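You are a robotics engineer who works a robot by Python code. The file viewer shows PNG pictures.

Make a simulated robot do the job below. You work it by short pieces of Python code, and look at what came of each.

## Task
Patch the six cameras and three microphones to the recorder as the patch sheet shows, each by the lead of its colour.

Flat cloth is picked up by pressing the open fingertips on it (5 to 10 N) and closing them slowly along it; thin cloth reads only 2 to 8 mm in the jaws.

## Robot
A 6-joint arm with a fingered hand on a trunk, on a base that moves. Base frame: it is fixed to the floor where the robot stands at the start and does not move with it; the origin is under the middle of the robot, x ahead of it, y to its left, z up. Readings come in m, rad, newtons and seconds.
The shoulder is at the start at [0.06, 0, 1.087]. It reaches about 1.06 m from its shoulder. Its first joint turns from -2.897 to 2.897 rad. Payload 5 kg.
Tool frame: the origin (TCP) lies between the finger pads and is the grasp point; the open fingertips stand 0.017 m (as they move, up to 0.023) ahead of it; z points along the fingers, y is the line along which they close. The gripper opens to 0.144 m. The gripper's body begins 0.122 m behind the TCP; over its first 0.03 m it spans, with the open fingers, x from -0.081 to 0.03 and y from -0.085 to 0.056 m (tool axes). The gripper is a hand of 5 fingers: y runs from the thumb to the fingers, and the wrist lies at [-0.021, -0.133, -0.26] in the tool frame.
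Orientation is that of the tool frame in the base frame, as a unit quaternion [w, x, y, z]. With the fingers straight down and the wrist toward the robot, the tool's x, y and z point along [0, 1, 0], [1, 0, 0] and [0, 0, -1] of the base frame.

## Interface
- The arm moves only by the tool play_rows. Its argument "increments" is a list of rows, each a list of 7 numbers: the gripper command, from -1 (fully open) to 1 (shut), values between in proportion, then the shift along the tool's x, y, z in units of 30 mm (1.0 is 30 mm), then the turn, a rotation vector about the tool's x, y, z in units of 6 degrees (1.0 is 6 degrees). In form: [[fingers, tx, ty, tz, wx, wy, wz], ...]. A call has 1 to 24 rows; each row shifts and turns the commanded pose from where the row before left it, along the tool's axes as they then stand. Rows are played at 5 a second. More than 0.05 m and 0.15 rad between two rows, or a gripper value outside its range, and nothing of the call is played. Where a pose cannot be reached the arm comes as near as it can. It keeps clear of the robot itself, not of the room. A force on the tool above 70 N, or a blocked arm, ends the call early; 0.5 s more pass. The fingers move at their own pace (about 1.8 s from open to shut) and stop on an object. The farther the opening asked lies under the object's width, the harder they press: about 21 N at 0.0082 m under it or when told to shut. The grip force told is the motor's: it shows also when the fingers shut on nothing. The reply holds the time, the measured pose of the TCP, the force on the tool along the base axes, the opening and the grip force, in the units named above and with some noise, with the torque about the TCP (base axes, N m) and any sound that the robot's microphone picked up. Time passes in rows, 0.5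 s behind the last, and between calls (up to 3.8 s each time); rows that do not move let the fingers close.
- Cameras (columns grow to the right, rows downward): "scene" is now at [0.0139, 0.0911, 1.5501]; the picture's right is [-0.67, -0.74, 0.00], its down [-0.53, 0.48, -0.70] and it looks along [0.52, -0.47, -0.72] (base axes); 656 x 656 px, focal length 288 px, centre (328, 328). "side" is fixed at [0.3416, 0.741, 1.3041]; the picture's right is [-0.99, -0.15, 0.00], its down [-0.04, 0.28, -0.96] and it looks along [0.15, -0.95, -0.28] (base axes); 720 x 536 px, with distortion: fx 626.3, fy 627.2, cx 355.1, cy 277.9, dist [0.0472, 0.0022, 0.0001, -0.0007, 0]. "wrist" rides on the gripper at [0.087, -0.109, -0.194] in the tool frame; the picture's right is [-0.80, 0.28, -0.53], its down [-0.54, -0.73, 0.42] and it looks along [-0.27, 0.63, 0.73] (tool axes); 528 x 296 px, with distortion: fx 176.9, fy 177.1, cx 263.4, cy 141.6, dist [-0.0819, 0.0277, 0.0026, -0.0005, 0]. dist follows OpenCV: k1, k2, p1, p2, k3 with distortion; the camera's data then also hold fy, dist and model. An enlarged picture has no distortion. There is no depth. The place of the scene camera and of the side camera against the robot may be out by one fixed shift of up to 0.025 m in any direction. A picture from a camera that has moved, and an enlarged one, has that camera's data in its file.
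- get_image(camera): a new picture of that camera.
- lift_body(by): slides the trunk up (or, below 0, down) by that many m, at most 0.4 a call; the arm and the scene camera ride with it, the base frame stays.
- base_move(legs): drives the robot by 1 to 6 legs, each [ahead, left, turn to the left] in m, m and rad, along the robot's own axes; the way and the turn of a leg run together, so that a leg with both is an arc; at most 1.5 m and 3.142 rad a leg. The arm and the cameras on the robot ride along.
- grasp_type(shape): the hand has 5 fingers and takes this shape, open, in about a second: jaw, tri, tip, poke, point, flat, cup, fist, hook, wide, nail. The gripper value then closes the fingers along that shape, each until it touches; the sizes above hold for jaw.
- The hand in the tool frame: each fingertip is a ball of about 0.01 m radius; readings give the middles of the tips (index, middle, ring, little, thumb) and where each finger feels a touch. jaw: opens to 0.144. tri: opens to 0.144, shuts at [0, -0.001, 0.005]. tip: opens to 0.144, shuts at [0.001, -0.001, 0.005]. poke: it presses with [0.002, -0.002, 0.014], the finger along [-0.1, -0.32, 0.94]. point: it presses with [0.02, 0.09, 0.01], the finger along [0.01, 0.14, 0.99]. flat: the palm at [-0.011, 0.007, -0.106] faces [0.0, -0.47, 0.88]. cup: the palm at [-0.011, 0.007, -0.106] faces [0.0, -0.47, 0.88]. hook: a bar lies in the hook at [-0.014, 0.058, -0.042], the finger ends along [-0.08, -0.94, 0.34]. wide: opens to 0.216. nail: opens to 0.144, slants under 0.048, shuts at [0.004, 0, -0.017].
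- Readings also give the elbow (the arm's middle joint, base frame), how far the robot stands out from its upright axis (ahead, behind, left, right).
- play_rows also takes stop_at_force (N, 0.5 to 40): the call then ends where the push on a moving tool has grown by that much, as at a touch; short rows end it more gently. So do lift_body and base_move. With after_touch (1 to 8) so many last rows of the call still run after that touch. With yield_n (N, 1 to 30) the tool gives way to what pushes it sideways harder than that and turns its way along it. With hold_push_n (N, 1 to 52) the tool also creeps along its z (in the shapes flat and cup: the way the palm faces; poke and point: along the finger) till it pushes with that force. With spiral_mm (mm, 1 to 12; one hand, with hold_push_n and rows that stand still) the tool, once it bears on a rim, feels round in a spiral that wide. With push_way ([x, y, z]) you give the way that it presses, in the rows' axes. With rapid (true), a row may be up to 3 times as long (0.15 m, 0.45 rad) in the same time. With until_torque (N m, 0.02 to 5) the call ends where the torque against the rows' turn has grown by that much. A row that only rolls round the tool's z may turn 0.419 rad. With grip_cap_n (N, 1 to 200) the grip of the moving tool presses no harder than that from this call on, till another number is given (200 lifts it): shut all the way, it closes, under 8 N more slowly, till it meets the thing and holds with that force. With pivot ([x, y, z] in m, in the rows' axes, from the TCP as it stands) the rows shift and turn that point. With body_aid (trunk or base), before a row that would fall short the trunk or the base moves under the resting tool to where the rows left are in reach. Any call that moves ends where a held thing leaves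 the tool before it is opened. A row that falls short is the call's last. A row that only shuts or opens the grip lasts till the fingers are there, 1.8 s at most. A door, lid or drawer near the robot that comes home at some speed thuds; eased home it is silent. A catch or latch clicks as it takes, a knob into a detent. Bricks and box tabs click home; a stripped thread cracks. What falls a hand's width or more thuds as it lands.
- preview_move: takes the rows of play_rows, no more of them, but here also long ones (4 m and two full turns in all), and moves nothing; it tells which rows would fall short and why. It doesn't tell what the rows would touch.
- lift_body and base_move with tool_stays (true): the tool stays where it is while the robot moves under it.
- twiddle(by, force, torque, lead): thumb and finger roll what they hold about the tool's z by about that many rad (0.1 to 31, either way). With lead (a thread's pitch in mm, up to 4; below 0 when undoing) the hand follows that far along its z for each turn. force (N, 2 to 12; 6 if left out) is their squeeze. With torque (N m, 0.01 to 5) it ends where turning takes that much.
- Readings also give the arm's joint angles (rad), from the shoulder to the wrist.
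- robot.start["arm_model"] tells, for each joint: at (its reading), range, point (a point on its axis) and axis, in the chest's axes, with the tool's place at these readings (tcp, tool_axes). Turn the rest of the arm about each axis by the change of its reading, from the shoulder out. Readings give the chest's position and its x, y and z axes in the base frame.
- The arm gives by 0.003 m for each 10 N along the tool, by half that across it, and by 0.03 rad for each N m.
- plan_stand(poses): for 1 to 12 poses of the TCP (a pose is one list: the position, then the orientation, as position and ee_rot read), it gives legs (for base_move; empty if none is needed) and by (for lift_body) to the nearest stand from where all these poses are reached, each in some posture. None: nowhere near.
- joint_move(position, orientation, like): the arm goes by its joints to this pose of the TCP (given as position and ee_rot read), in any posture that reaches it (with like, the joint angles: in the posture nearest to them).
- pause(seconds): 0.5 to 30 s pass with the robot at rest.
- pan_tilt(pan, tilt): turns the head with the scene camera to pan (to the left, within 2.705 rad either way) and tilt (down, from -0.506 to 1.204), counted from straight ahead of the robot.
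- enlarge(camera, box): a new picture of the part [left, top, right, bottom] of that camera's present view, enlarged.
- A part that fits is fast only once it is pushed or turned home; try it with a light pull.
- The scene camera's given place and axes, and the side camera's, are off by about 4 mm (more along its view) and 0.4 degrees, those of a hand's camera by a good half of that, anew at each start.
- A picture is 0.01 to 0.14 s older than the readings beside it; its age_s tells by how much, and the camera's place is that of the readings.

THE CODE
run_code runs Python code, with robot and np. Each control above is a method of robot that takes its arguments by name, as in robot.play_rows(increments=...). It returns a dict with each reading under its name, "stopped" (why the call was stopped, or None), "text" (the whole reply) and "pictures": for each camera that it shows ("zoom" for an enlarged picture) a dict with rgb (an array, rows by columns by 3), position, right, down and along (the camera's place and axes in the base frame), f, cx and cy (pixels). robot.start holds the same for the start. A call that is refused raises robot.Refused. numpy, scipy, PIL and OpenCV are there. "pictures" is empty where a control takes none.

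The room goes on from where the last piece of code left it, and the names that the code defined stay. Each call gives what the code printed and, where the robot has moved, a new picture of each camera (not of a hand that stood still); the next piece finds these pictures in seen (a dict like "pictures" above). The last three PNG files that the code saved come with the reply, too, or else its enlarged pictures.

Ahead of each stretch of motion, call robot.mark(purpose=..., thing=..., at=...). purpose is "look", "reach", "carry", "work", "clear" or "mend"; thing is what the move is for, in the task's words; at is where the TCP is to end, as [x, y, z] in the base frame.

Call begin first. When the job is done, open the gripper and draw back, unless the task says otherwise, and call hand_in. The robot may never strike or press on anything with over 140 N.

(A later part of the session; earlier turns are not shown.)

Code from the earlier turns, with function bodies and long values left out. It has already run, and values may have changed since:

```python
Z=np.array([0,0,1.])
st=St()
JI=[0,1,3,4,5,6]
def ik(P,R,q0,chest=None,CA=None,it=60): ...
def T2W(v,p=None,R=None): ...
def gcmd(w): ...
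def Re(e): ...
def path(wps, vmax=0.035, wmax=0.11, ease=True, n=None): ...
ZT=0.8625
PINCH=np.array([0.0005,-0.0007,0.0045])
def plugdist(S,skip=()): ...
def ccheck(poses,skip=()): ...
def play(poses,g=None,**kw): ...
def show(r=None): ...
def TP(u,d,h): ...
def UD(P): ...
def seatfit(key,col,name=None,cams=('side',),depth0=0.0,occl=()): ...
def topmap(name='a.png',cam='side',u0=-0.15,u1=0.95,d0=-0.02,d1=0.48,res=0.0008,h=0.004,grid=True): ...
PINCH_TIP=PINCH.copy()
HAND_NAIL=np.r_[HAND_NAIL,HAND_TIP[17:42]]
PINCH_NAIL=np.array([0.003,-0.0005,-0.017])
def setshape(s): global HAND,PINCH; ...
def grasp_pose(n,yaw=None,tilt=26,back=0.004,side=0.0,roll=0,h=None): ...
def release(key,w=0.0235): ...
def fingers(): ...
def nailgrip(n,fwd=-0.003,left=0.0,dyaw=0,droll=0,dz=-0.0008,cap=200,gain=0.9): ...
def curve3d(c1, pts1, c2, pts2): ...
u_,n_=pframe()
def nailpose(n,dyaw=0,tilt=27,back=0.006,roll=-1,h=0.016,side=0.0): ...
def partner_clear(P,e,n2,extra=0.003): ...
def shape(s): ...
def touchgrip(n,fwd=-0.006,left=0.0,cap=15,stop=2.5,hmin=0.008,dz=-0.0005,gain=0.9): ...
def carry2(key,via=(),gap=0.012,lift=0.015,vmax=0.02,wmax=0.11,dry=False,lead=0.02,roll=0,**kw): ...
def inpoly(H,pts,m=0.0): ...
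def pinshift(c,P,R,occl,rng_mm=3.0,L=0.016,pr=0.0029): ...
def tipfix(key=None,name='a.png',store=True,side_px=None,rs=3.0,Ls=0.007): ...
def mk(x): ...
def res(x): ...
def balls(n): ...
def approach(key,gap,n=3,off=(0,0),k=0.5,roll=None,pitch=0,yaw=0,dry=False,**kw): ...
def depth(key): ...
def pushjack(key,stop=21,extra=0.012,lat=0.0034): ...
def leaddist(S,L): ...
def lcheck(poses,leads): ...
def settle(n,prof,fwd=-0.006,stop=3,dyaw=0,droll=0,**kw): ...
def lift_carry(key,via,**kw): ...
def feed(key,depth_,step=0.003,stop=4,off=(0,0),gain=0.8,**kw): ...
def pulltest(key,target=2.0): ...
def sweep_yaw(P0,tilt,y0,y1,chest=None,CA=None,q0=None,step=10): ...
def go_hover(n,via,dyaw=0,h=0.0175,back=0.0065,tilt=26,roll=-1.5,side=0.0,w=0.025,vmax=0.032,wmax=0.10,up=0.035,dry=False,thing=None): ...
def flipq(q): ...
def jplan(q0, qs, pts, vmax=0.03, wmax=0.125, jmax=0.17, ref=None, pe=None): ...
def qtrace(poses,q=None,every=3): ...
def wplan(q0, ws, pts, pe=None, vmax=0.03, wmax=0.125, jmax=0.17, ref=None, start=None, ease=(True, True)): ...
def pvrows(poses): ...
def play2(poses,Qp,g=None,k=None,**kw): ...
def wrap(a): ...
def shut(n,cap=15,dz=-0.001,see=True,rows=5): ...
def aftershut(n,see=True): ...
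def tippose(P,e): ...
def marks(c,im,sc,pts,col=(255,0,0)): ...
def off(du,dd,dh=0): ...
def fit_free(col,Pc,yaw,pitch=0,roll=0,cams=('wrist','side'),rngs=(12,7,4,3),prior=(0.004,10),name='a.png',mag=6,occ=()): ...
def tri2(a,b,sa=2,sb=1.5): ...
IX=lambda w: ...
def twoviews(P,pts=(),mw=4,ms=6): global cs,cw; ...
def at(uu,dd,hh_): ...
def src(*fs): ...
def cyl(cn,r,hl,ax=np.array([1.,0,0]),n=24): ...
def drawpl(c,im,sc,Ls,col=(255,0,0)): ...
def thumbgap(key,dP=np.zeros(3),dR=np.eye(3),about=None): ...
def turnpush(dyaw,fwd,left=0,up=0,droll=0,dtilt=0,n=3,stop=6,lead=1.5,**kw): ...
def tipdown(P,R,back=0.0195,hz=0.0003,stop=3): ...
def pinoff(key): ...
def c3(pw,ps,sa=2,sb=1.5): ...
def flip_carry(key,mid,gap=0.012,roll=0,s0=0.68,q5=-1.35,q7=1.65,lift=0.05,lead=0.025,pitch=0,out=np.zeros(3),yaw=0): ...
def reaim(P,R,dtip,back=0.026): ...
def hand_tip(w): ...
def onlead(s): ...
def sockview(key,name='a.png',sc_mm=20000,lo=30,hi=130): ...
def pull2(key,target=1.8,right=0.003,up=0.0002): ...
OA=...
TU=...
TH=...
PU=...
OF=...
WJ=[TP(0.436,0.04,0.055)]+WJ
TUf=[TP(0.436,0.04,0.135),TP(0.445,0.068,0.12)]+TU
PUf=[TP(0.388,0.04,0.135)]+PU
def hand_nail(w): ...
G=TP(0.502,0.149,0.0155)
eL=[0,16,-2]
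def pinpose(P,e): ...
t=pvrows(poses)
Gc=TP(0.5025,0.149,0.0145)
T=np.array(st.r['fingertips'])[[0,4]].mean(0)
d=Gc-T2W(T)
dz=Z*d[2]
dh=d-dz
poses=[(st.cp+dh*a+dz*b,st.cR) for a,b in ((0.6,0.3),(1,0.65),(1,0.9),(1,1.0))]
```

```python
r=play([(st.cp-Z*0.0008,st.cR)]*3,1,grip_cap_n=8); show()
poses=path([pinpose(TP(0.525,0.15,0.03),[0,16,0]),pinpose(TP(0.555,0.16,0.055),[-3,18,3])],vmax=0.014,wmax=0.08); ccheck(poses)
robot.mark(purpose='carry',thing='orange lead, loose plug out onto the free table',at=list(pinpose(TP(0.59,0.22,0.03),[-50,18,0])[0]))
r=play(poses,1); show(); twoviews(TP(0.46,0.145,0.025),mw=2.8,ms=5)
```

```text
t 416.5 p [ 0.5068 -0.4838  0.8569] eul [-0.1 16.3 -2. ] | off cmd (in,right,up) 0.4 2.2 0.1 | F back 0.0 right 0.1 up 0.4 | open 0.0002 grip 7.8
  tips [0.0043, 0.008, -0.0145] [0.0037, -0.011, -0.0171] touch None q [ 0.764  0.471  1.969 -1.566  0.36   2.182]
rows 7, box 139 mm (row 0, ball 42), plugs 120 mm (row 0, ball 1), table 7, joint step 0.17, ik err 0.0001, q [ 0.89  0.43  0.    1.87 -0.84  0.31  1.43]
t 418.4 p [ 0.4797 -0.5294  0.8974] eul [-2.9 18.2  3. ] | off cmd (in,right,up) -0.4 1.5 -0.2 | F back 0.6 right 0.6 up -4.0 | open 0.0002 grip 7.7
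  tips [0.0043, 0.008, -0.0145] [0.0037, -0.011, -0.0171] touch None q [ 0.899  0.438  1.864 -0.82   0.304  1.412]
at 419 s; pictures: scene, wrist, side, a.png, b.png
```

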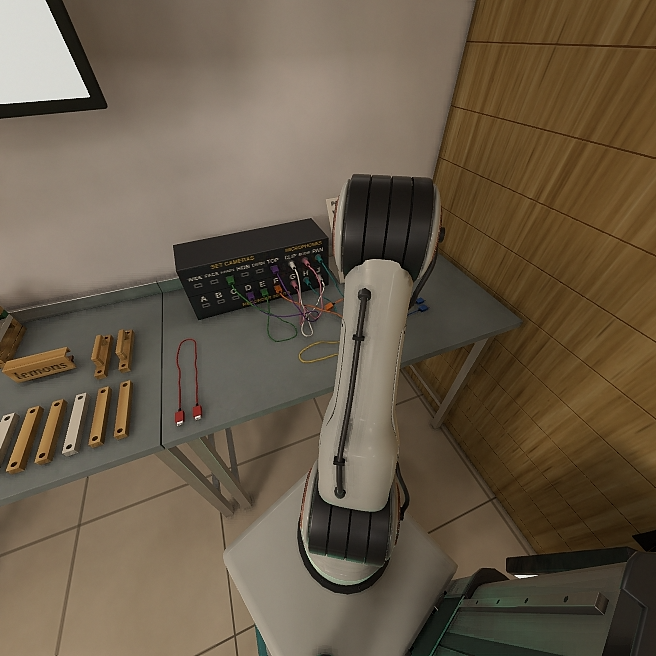

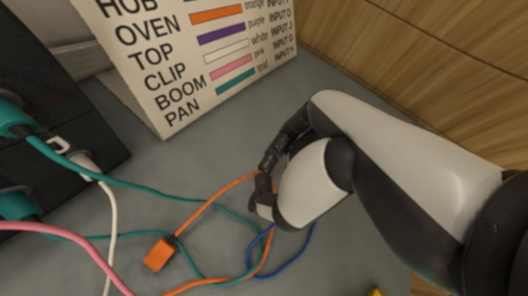

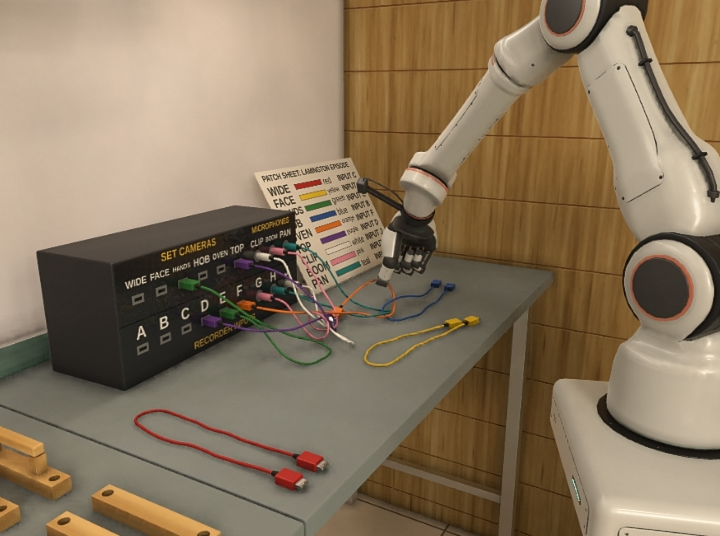

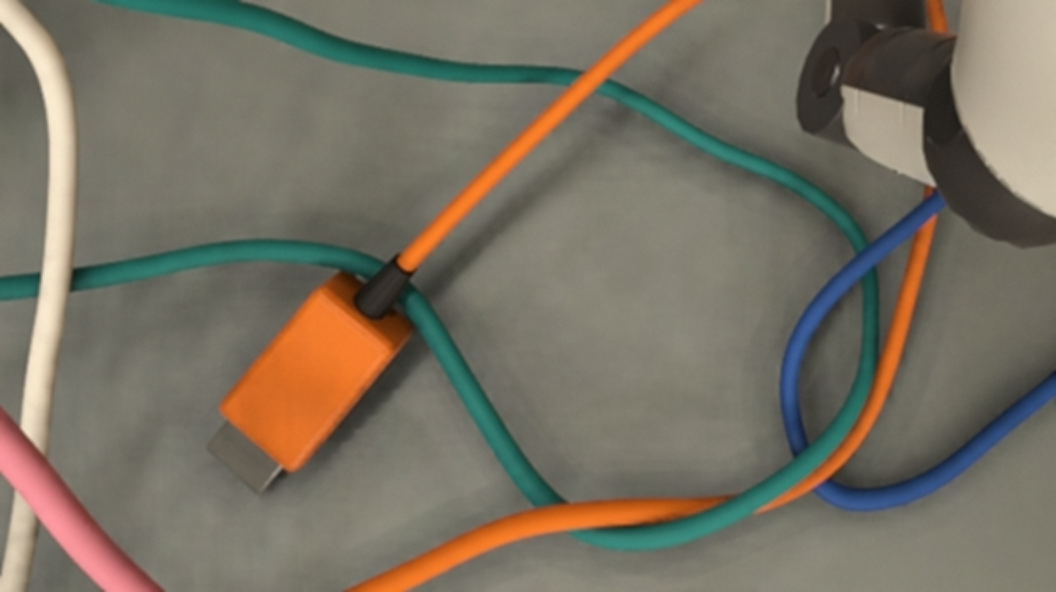

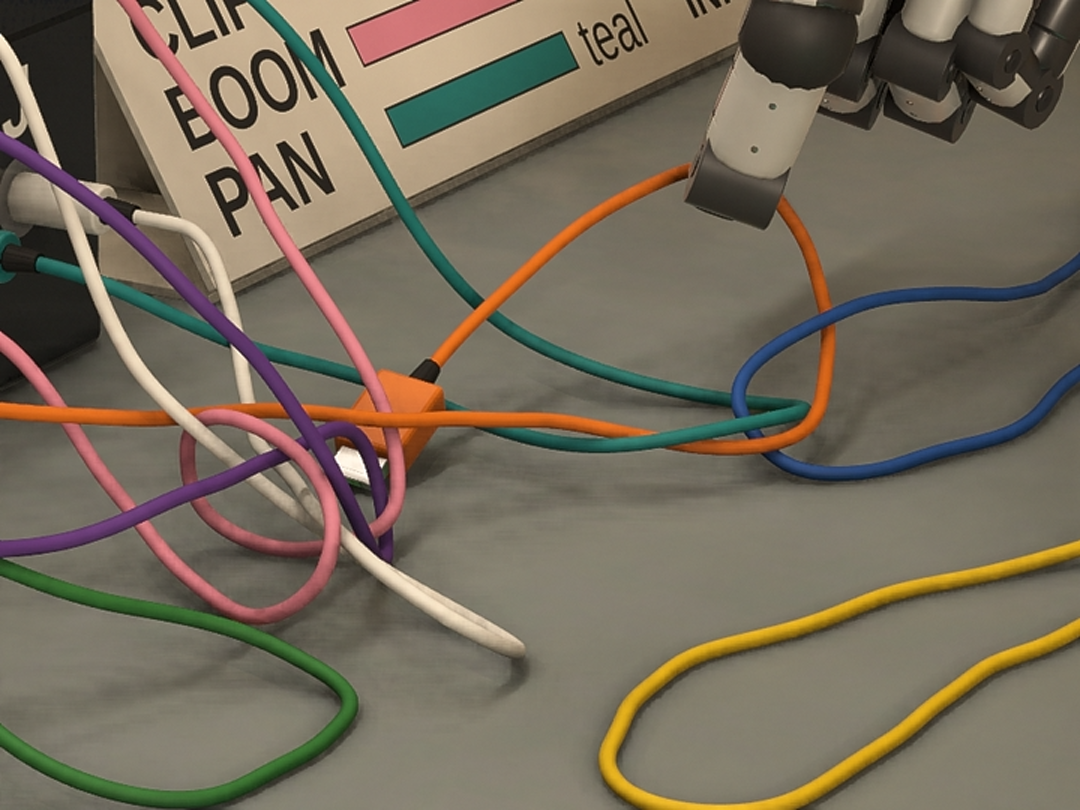

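```python
poses=path([pinpose(TP(0.56,0.172,0.10),[-4,20,3]),pinpose(TP(0.575,0.198,0.12),[-18,20,3]),pinpose(TP(0.585,0.215,0.112),[-50,20,0]),pinpose(TP(0.585,0.225,0.088),[-72,18,0])],vmax=0.016,wmax=0.1); ccheck(poses); _=qtrace(poses,every=3); t=pvrows(poses); print(t)
if 'every row' in t:
    r=play(poses[:5],1,stop_at_force=6); show(); twoviews(TP(0.49,0.16,0.05),mw=2.5,ms=4.5)
```

```text
rows 18, box 139 mm (row 17, ball 42), plugs 144 mm (row 0, ball 3), table 50, joint step 0.14, ik err 0.0001, q [ 0.73  0.58  0.    1.55 -1.17  1.46  2.13]
0 [0.554 0.158 0.044] [-3. 18.  3.] [ 0.89  0.42  1.87 -0.81  0.31  1.41]
3 [0.559 0.17  0.084] [-4. 20.  3.] [ 0.92  0.33  1.89 -0.66  0.34  1.24]
6 [0.575 0.196 0.103] [-19.  20.   3.] [ 0.89  0.29  1.91 -0.93  0.54  1.61]
9 [0.583 0.206 0.1  ] [-35.  20.   1.] [ 0.82  0.33  1.87 -1.13  0.82  1.92]
12 [0.587 0.213 0.095] [-51.  20.   0.] [ 0.76  0.42  1.76 -1.2   1.11  2.06]
15 [0.588 0.222 0.078] [-67.  19.  -0.] [ 0.74  0.54  1.61 -1.18  1.38  2.12]
17 [0.587 0.224 0.071] [-72.  18.   0.] [ 0.73  0.58  1.55 -1.17  1.46  2.13]
every row is in reach
t 423.7 p [ 0.4555 -0.5325  0.9544] eul [-8.  20.5  3.2] | off cmd (in,right,up) -0.7 1.6 0.8 | F back -0.3 right 0.1 up 0.2 | open 0.0002 grip 8.1
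  tips [0.0043, 0.008, -0.0145] [0.0037, -0.011, -0.0171] touch None q [ 0.927  0.309  1.901 -0.71   0.382  1.321]
at 424 s; pictures: scene, wrist, side, a.png, b.png
```

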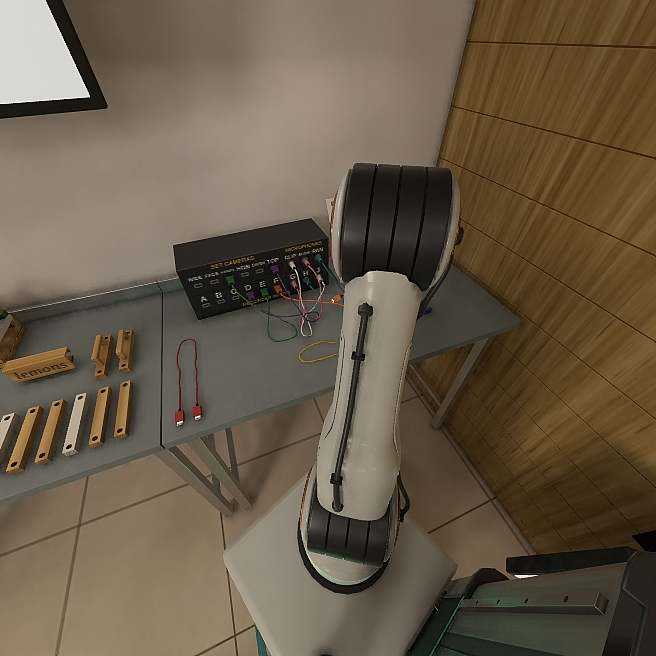

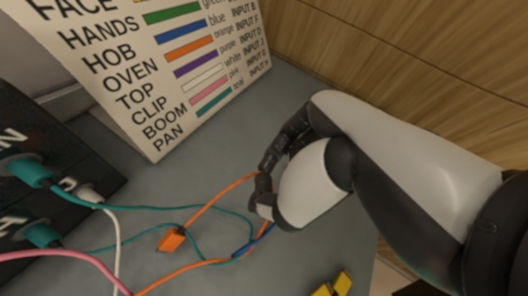

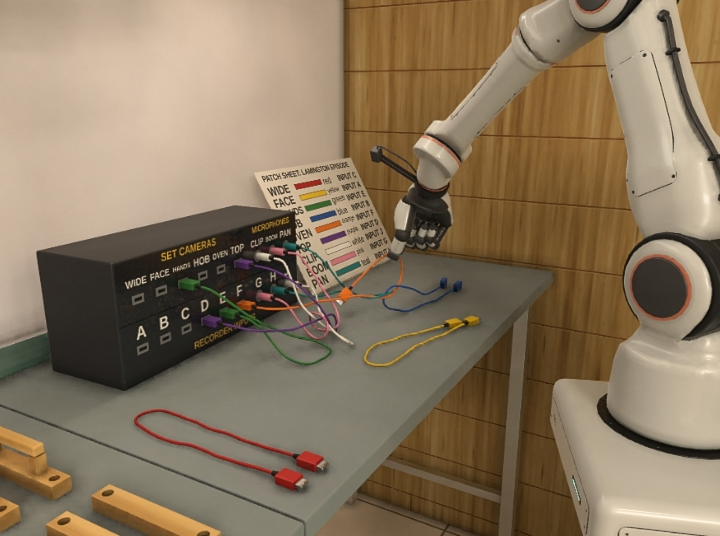

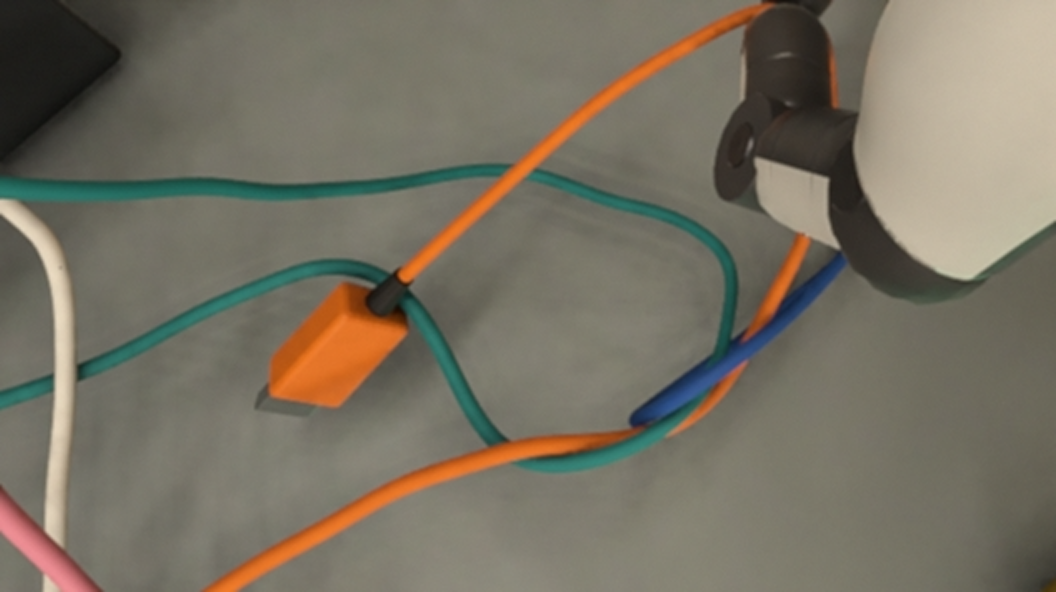

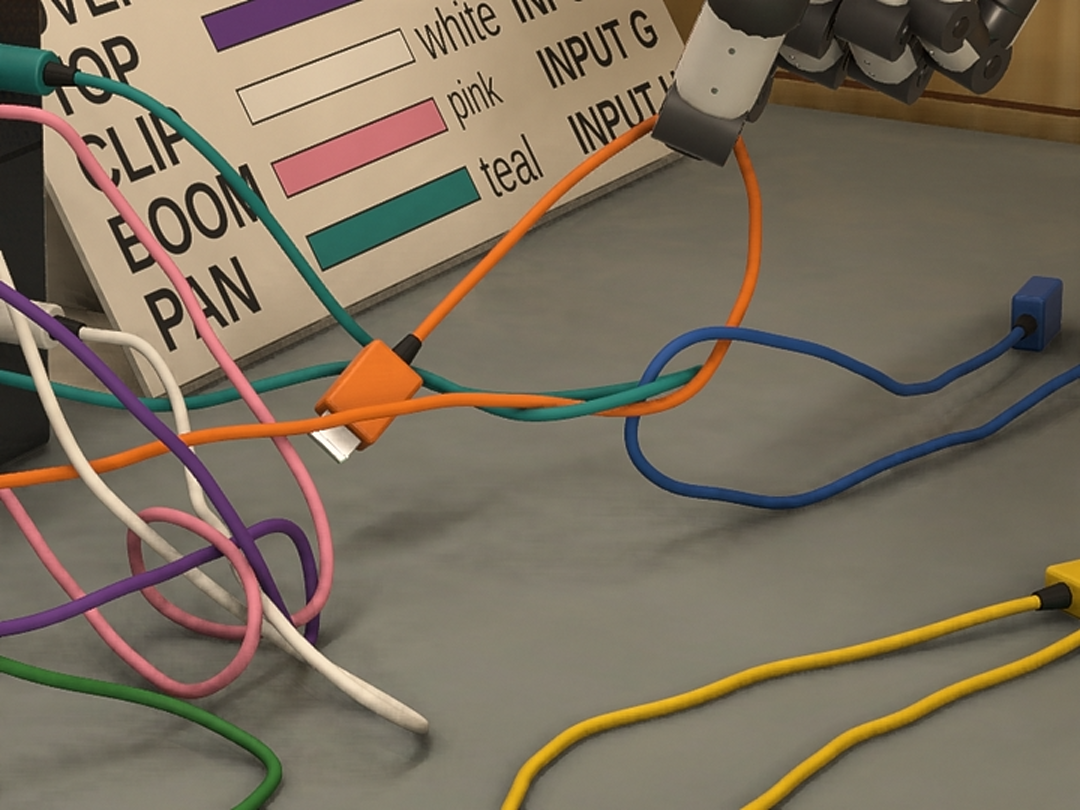

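```python
poses=path([pinpose(TP(0.563,0.185,0.102),[-10,28,20]),pinpose(TP(0.572,0.195,0.092),[-22,30,30]),pinpose(TP(0.582,0.21,0.088),[-48,28,27])],vmax=0.016,wmax=0.11); ccheck(poses); _=qtrace(poses,every=2); t=pvrows(poses); print(t)
```

```text
rows 12, box 188 mm (row 0, ball 0), plugs 164 mm (row 0, ball 3), table 65, joint step 0.36, ik err 0.0001, q [ 1.    0.33  0.    1.92 -0.37  0.46  1.54]
0 [0.563 0.18  0.093] [-8. 21.  5.] [ 0.94  0.31  1.9  -0.58  0.38  1.19]
2 [0.558 0.181 0.089] [-9. 26. 15.] [1.03 0.34 1.86 0.1  0.42 0.51]
4 [0.559 0.183 0.082] [-14.  29.  25.] [1.1  0.41 1.79 0.35 0.59 0.22]
6 [0.566 0.191 0.077] [-24.  30.  30.] [1.12 0.4  1.82 0.36 0.56 0.37]
8 [0.572 0.198 0.074] [-37.  29.  29.] [1.07 0.35 1.9  0.12 0.44 0.87]
10 [0.577 0.202 0.073] [-47.  28.  27.] [ 1.01  0.33  1.92 -0.3   0.44  1.46]
11 [0.578 0.202 0.073] [-48.  28.  27.] [ 1.    0.33  1.92 -0.37  0.46  1.54]
every row is in reach
at 424 s; pictures: scene, wrist, side
```

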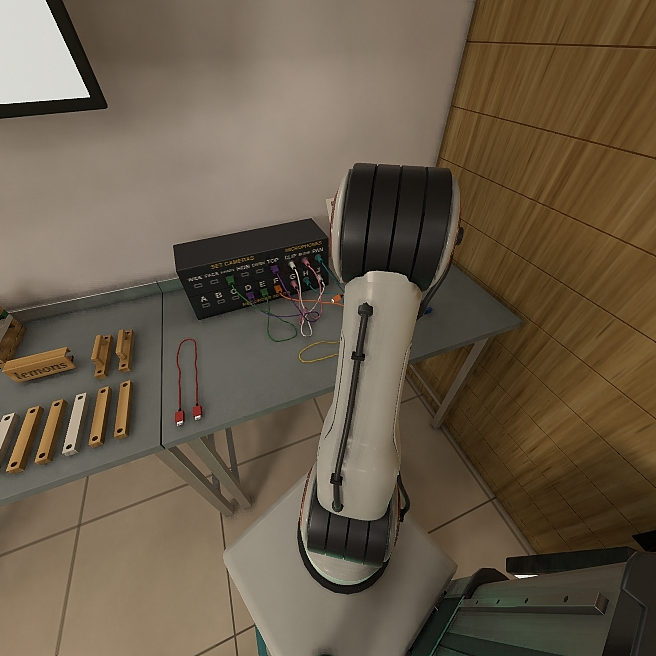

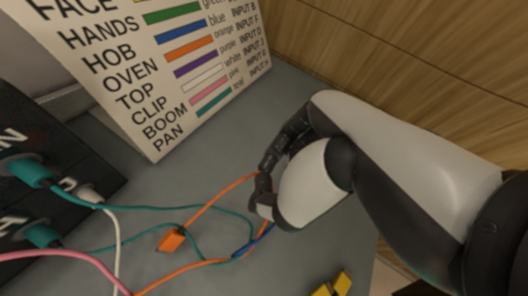

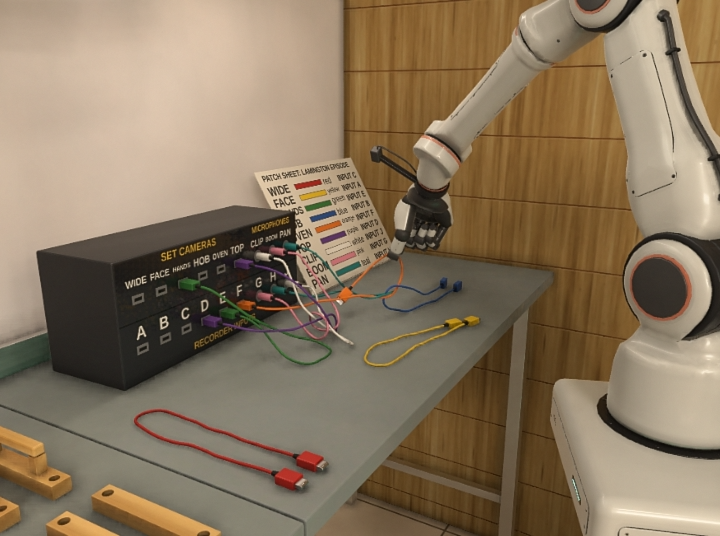

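```python
poses=path([pinpose(TP(0.565,0.187,0.104),[-10,28,19]),pinpose(TP(0.58,0.203,0.095),[-20,31,31])],vmax=0.016,wmax=0.075); ccheck(poses)
r=play(poses,1); show(); twoviews(TP(0.49,0.16,0.06),mw=2.2,ms=4.5)
```

```text
rows 10, box 188 mm (row 0, ball 1), plugs 164 mm (row 0, ball 3), table 69, joint step 0.28, ik err 0.0001, q [1.16 0.42 0.   1.79 0.45 0.64 0.16]
t 426.3 p [ 0.4352 -0.5303  0.9389] eul [-20.   31.3  31.1] | off cmd (in,right,up) -2.2 -1.0 -1.5 | F back 0.2 right -1.4 up -0.2 | open 0.0002 grip 7.6
  tips [0.005, 0.0076, -0.0153] [0.0033, -0.0108, -0.0166] touch None q [1.169 0.424 1.792 0.473 0.635 0.131]
at 426 s; pictures: scene, wrist, side, a.png, b.png
```

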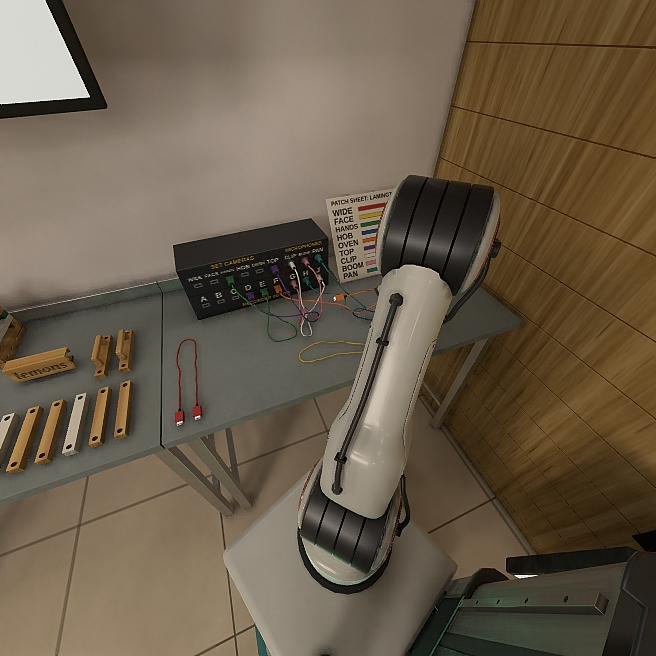

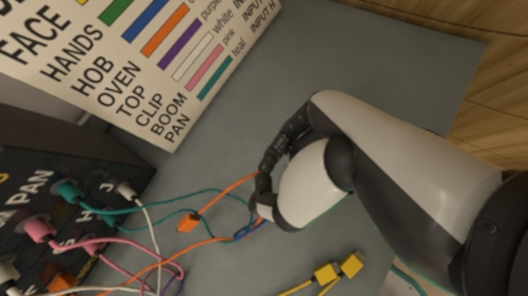

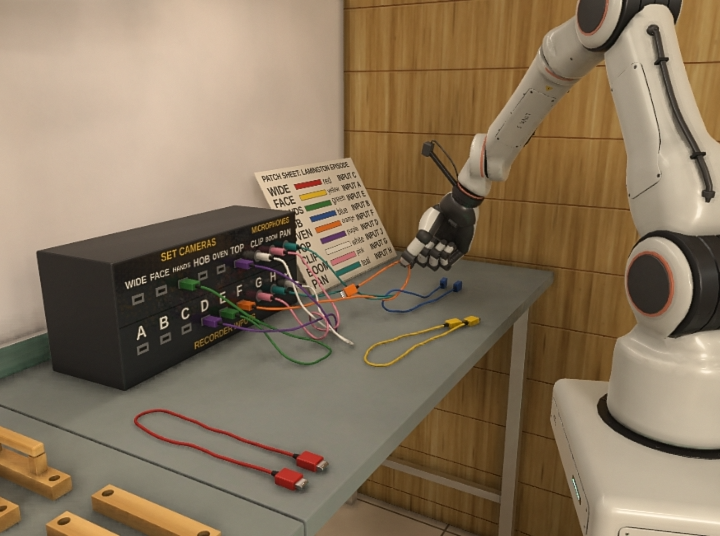

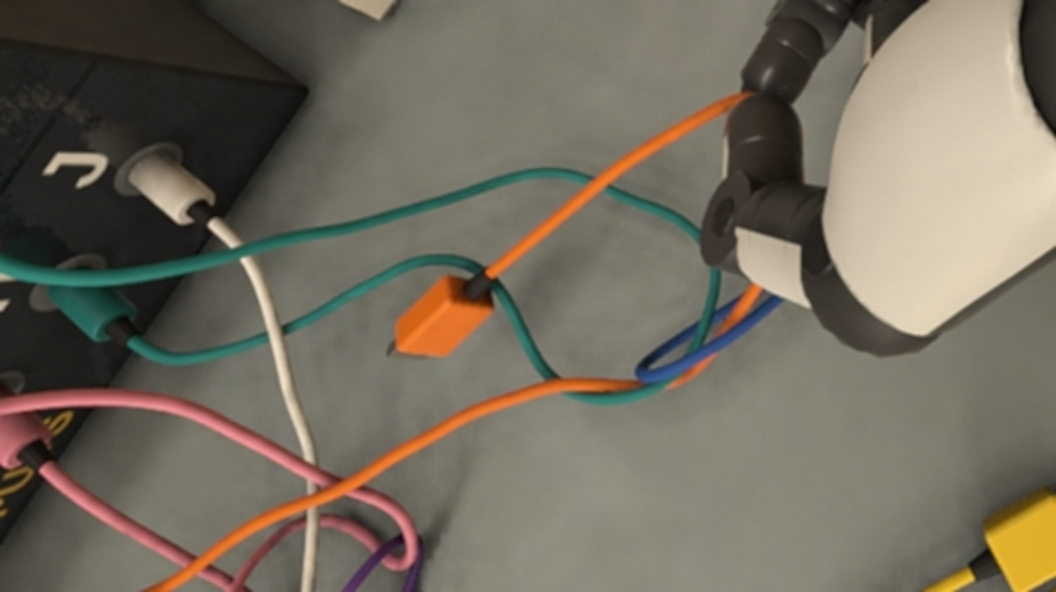

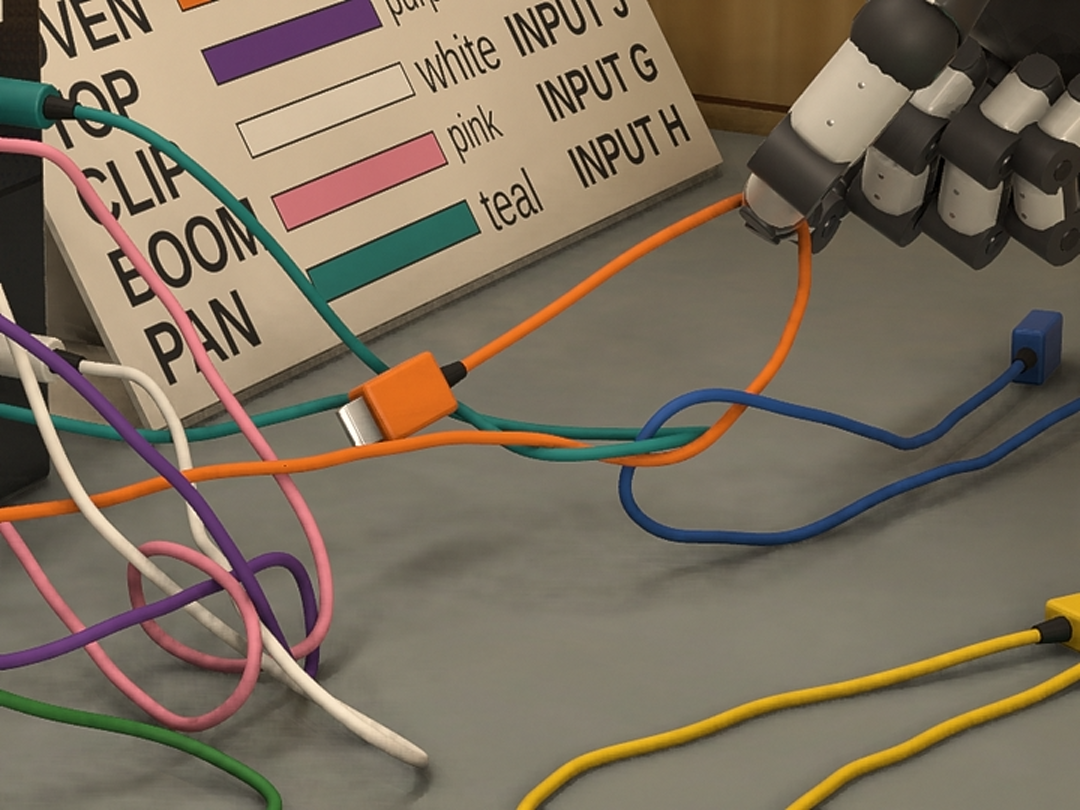

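```python
poses=path([pinpose(TP(0.587,0.21,0.10),[-34,39,31]),pinpose(TP(0.592,0.218,0.098),[-58,39,24])],vmax=0.016,wmax=0.085); ccheck(poses); _=qtrace(poses,every=3); t=pvrows(poses); print(t)
if 'every row' in t:
    r=play(poses,1); show(); twoviews(TP(0.53,0.14,0.06),mw=2.2,ms=4.5)
```

```text
rows 11, box 204 mm (row 10, ball 3), plugs 186 mm (row 10, ball 3), table 64, joint step 0.94, ik err 0.0001, q [ 0.94  0.27  0.    2.07 -1.23  0.35  2.66]
0 [0.573 0.198 0.082] [-21.  32.  31.] [1.17 0.41 1.81 0.49 0.61 0.15]
3 [0.58  0.201 0.086] [-32.  39.  31.] [1.16 0.34 1.97 0.85 0.39 0.07]
6 [0.587 0.204 0.086] [-46.  39.  29.] [1.07 0.28 2.05 0.26 0.14 1.03]
9 [0.591 0.208 0.084] [-57.  39.  24.] [ 0.95  0.27  2.07 -1.2   0.32  2.63]
10 [0.592 0.208 0.084] [-58.  39.  24.] [ 0.94  0.27  2.07 -1.23  0.35  2.66]
every row is in reach
t 429.5 p [ 0.4202 -0.5491  0.9434] eul [-58.6  39.4  24.5] | off cmd (in,right,up) 0.0 1.7 -0.2 | F back 0.1 right 0.0 up 1.5 | open 0.0002 grip 7.7
  tips [0.0047, 0.0065, -0.0159] [0.0033, -0.0108, -0.0166] touch None q [ 0.946  0.278  2.072 -1.246  0.337  2.691]
at 430 s; pictures: scene, wrist, side, a.png, b.png
```

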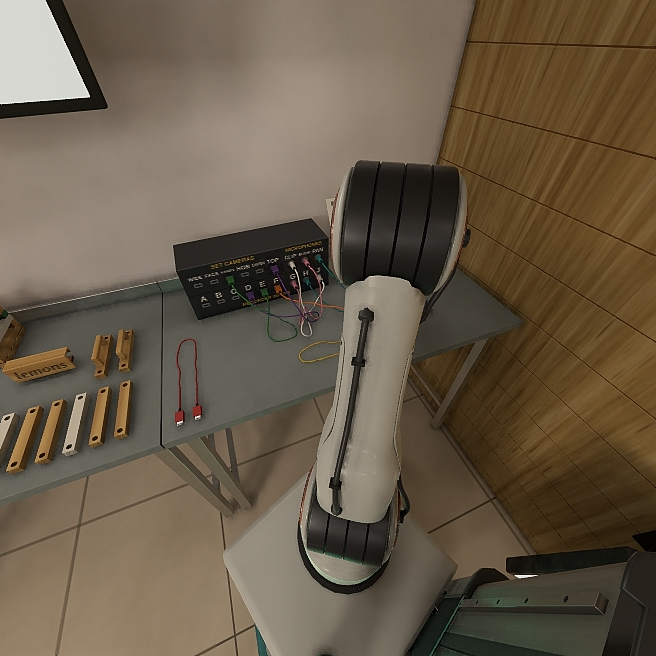

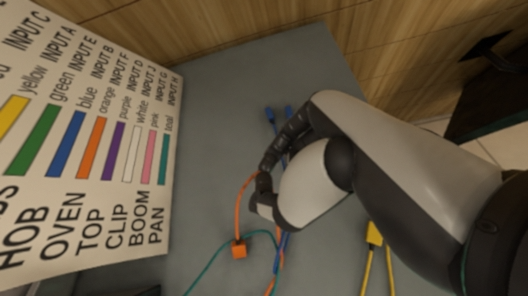

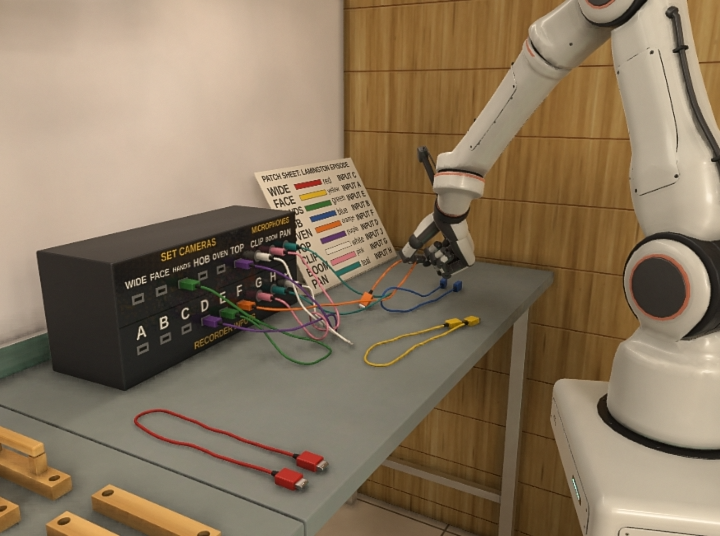

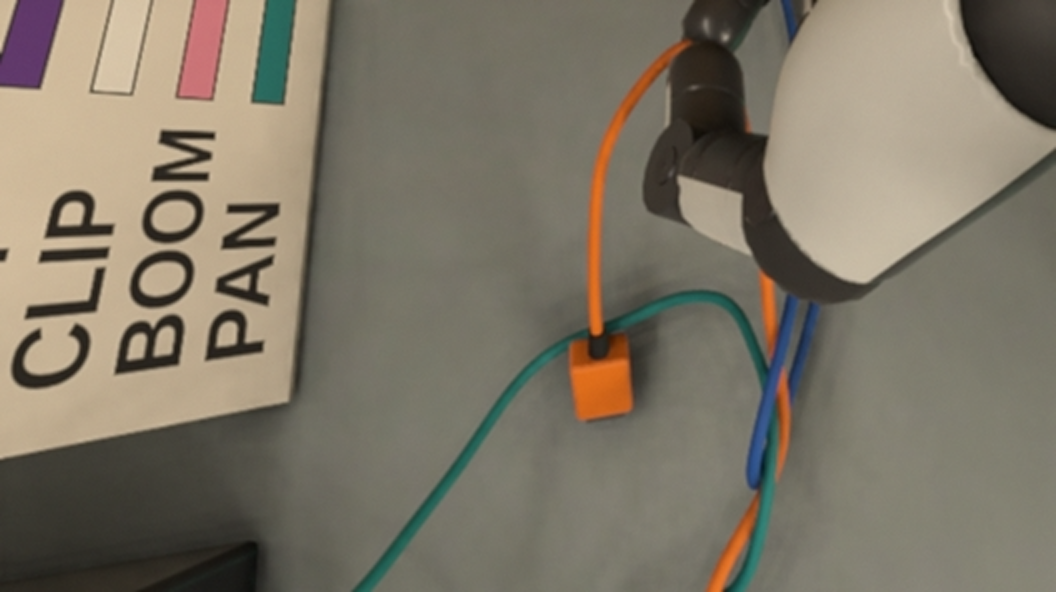

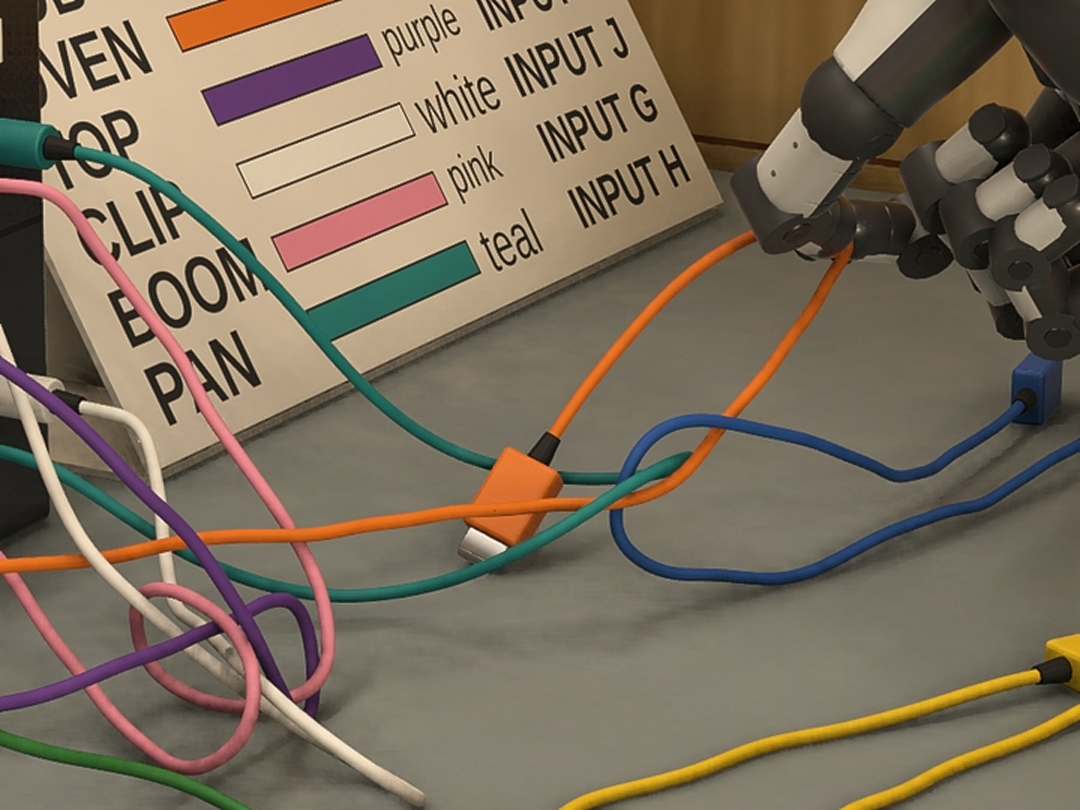

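```python
poses=path([pinpose(TP(0.612,0.205,0.116),[-56,34,20]),pinpose(TP(0.648,0.185,0.112),[-52,27,14])],vmax=0.014,wmax=0.085); ccheck(poses); _=qtrace(poses,every=3); t=pvrows(poses); print(t)
if 'every row' in t:
    r=play(poses,1); show(); twoviews(TP(0.55,0.15,0.04),mw=2.2,ms=4.5)
```

```text
rows 8, box 195 mm (row 4, ball 3), plugs 185 mm (row 1, ball 3), table 71, joint step 0.15, ik err 0.0000, q [ 0.94  0.45  0.    1.68 -0.88  0.74  1.93]
0 [0.594 0.207 0.087] [-58.  38.  23.] [ 0.94  0.27  2.05 -1.16  0.37  2.57]
3 [0.618 0.193 0.101] [-55.  33.  19.] [ 0.93  0.34  1.87 -0.91  0.57  2.15]
6 [0.645 0.18  0.097] [-52.  27.  14.] [ 0.94  0.44  1.7  -0.88  0.73  1.95]
7 [0.648 0.179 0.096] [-52.  27.  14.] [ 0.94  0.45  1.68 -0.88  0.74  1.93]
every row is in reach
t 431.8 p [ 0.4297 -0.6091  0.9551] eul [-52.3  27.1  14.3] | off cmd (in,right,up) -0.6 -0.5 -0.4 | F back -1.0 right -3.1 up -0.3 | open 0.0002 grip 8.0
  tips [0.0047, 0.0065, -0.0159] [0.0033, -0.0108, -0.0166] touch None q [ 0.939  0.456  1.684 -0.874  0.735  1.937]
at 432 s; pictures: scene, wrist, side, a.png, b.png
```

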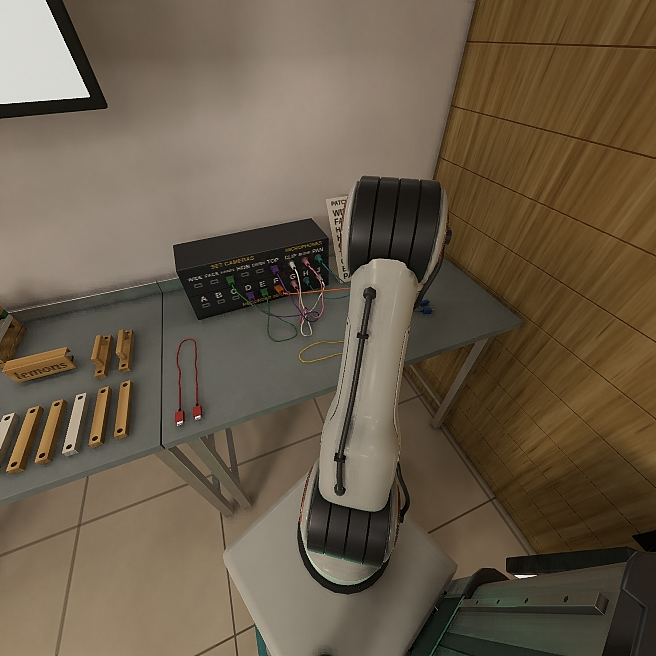

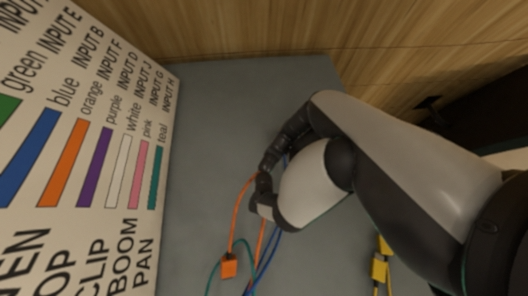

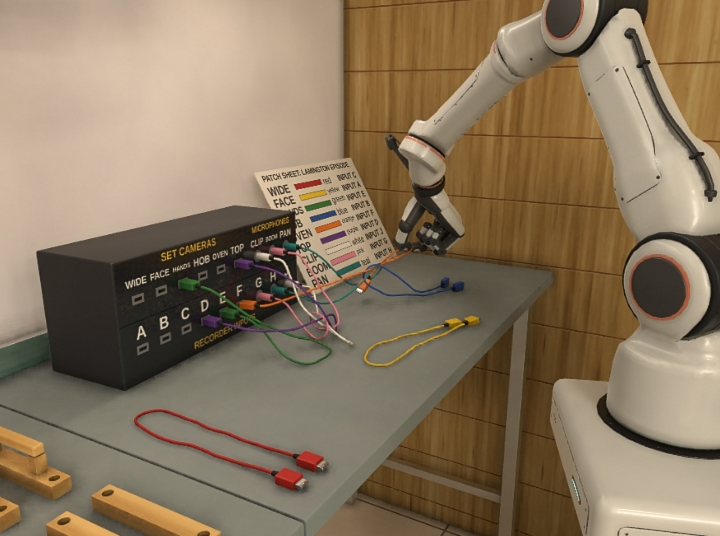

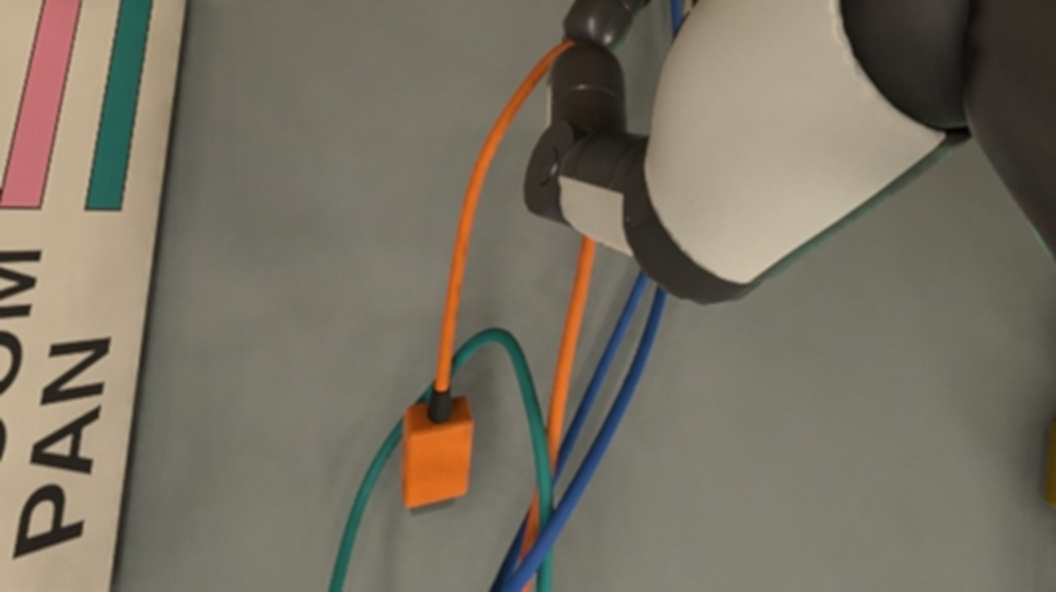

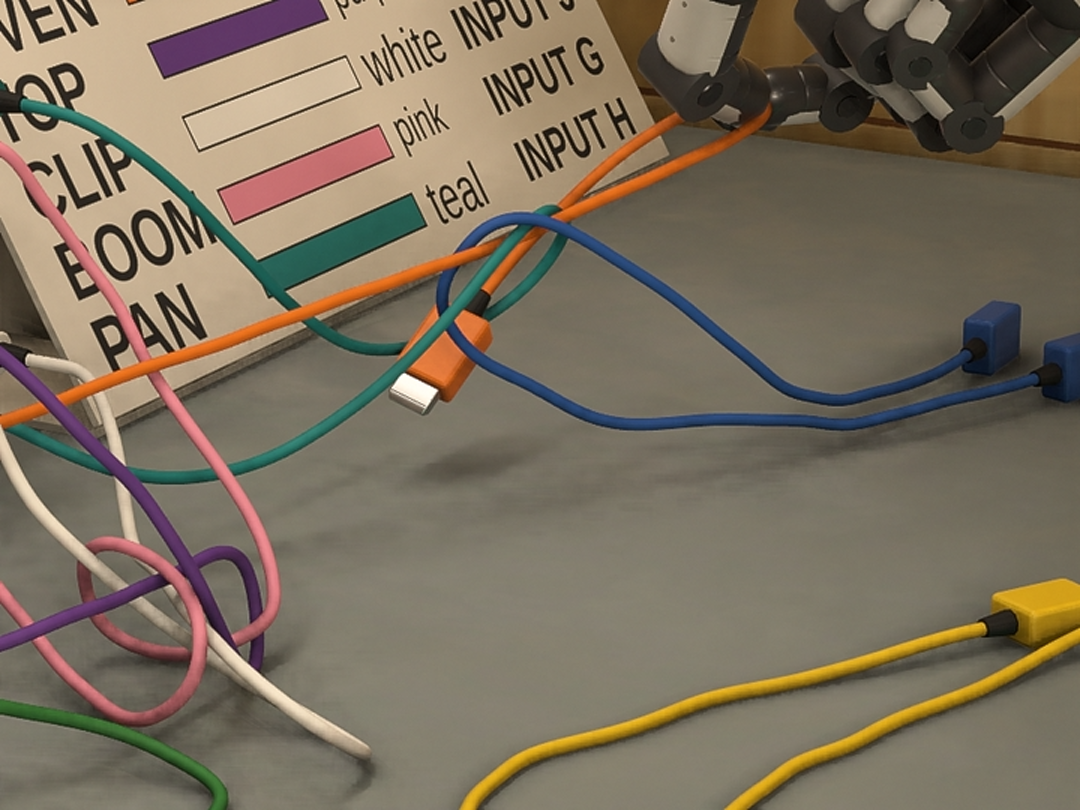

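```python
robot.mark(purpose='mend',thing='orange lead, slacken it and lift its loose plug out of the teal loop',at=list(pinpose(TP(0.555,0.208,0.148),[-35,22,8])[0]))
poses=path([pinpose(TP(0.61,0.19,0.122),[-47,25,12]),pinpose(TP(0.555,0.208,0.148),[-35,22,8])],vmax=0.016,wmax=0.085); ccheck(poses)
r=play(poses,1); show(); twoviews(TP(0.49,0.17,0.06),mw=2.2,ms=4); seatfit('L6','orange','c.png')
```

```text
rows 9, box 182 mm (row 3, ball 3), plugs 163 mm (row 6, ball 3), table 98, joint step 0.04, ik err 0.0001, q [ 0.83  0.23  0.    1.89 -0.91  0.77  1.74]
t 433.9 p [ 0.4354 -0.5138  0.9895] eul [-35.4  22.2   8.4] | off cmd (in,right,up) -1.1 0.9 -1.4 | F back -0.4 right 0.3 up -0.1 | open 0.0002 grip 7.9
  tips [0.0047, 0.0065, -0.0159] [0.0033, -0.0108, -0.0166] touch None q [ 0.84   0.237  1.888 -0.904  0.759  1.745]
L6 orange gap to panel 2.2 mm, right 0.0 up 0.6, yaw 11.2 pitch -0.3 roll 0.7 [85]
at 434 s; pictures: scene, wrist, side, a.png, b.png, c.png
```

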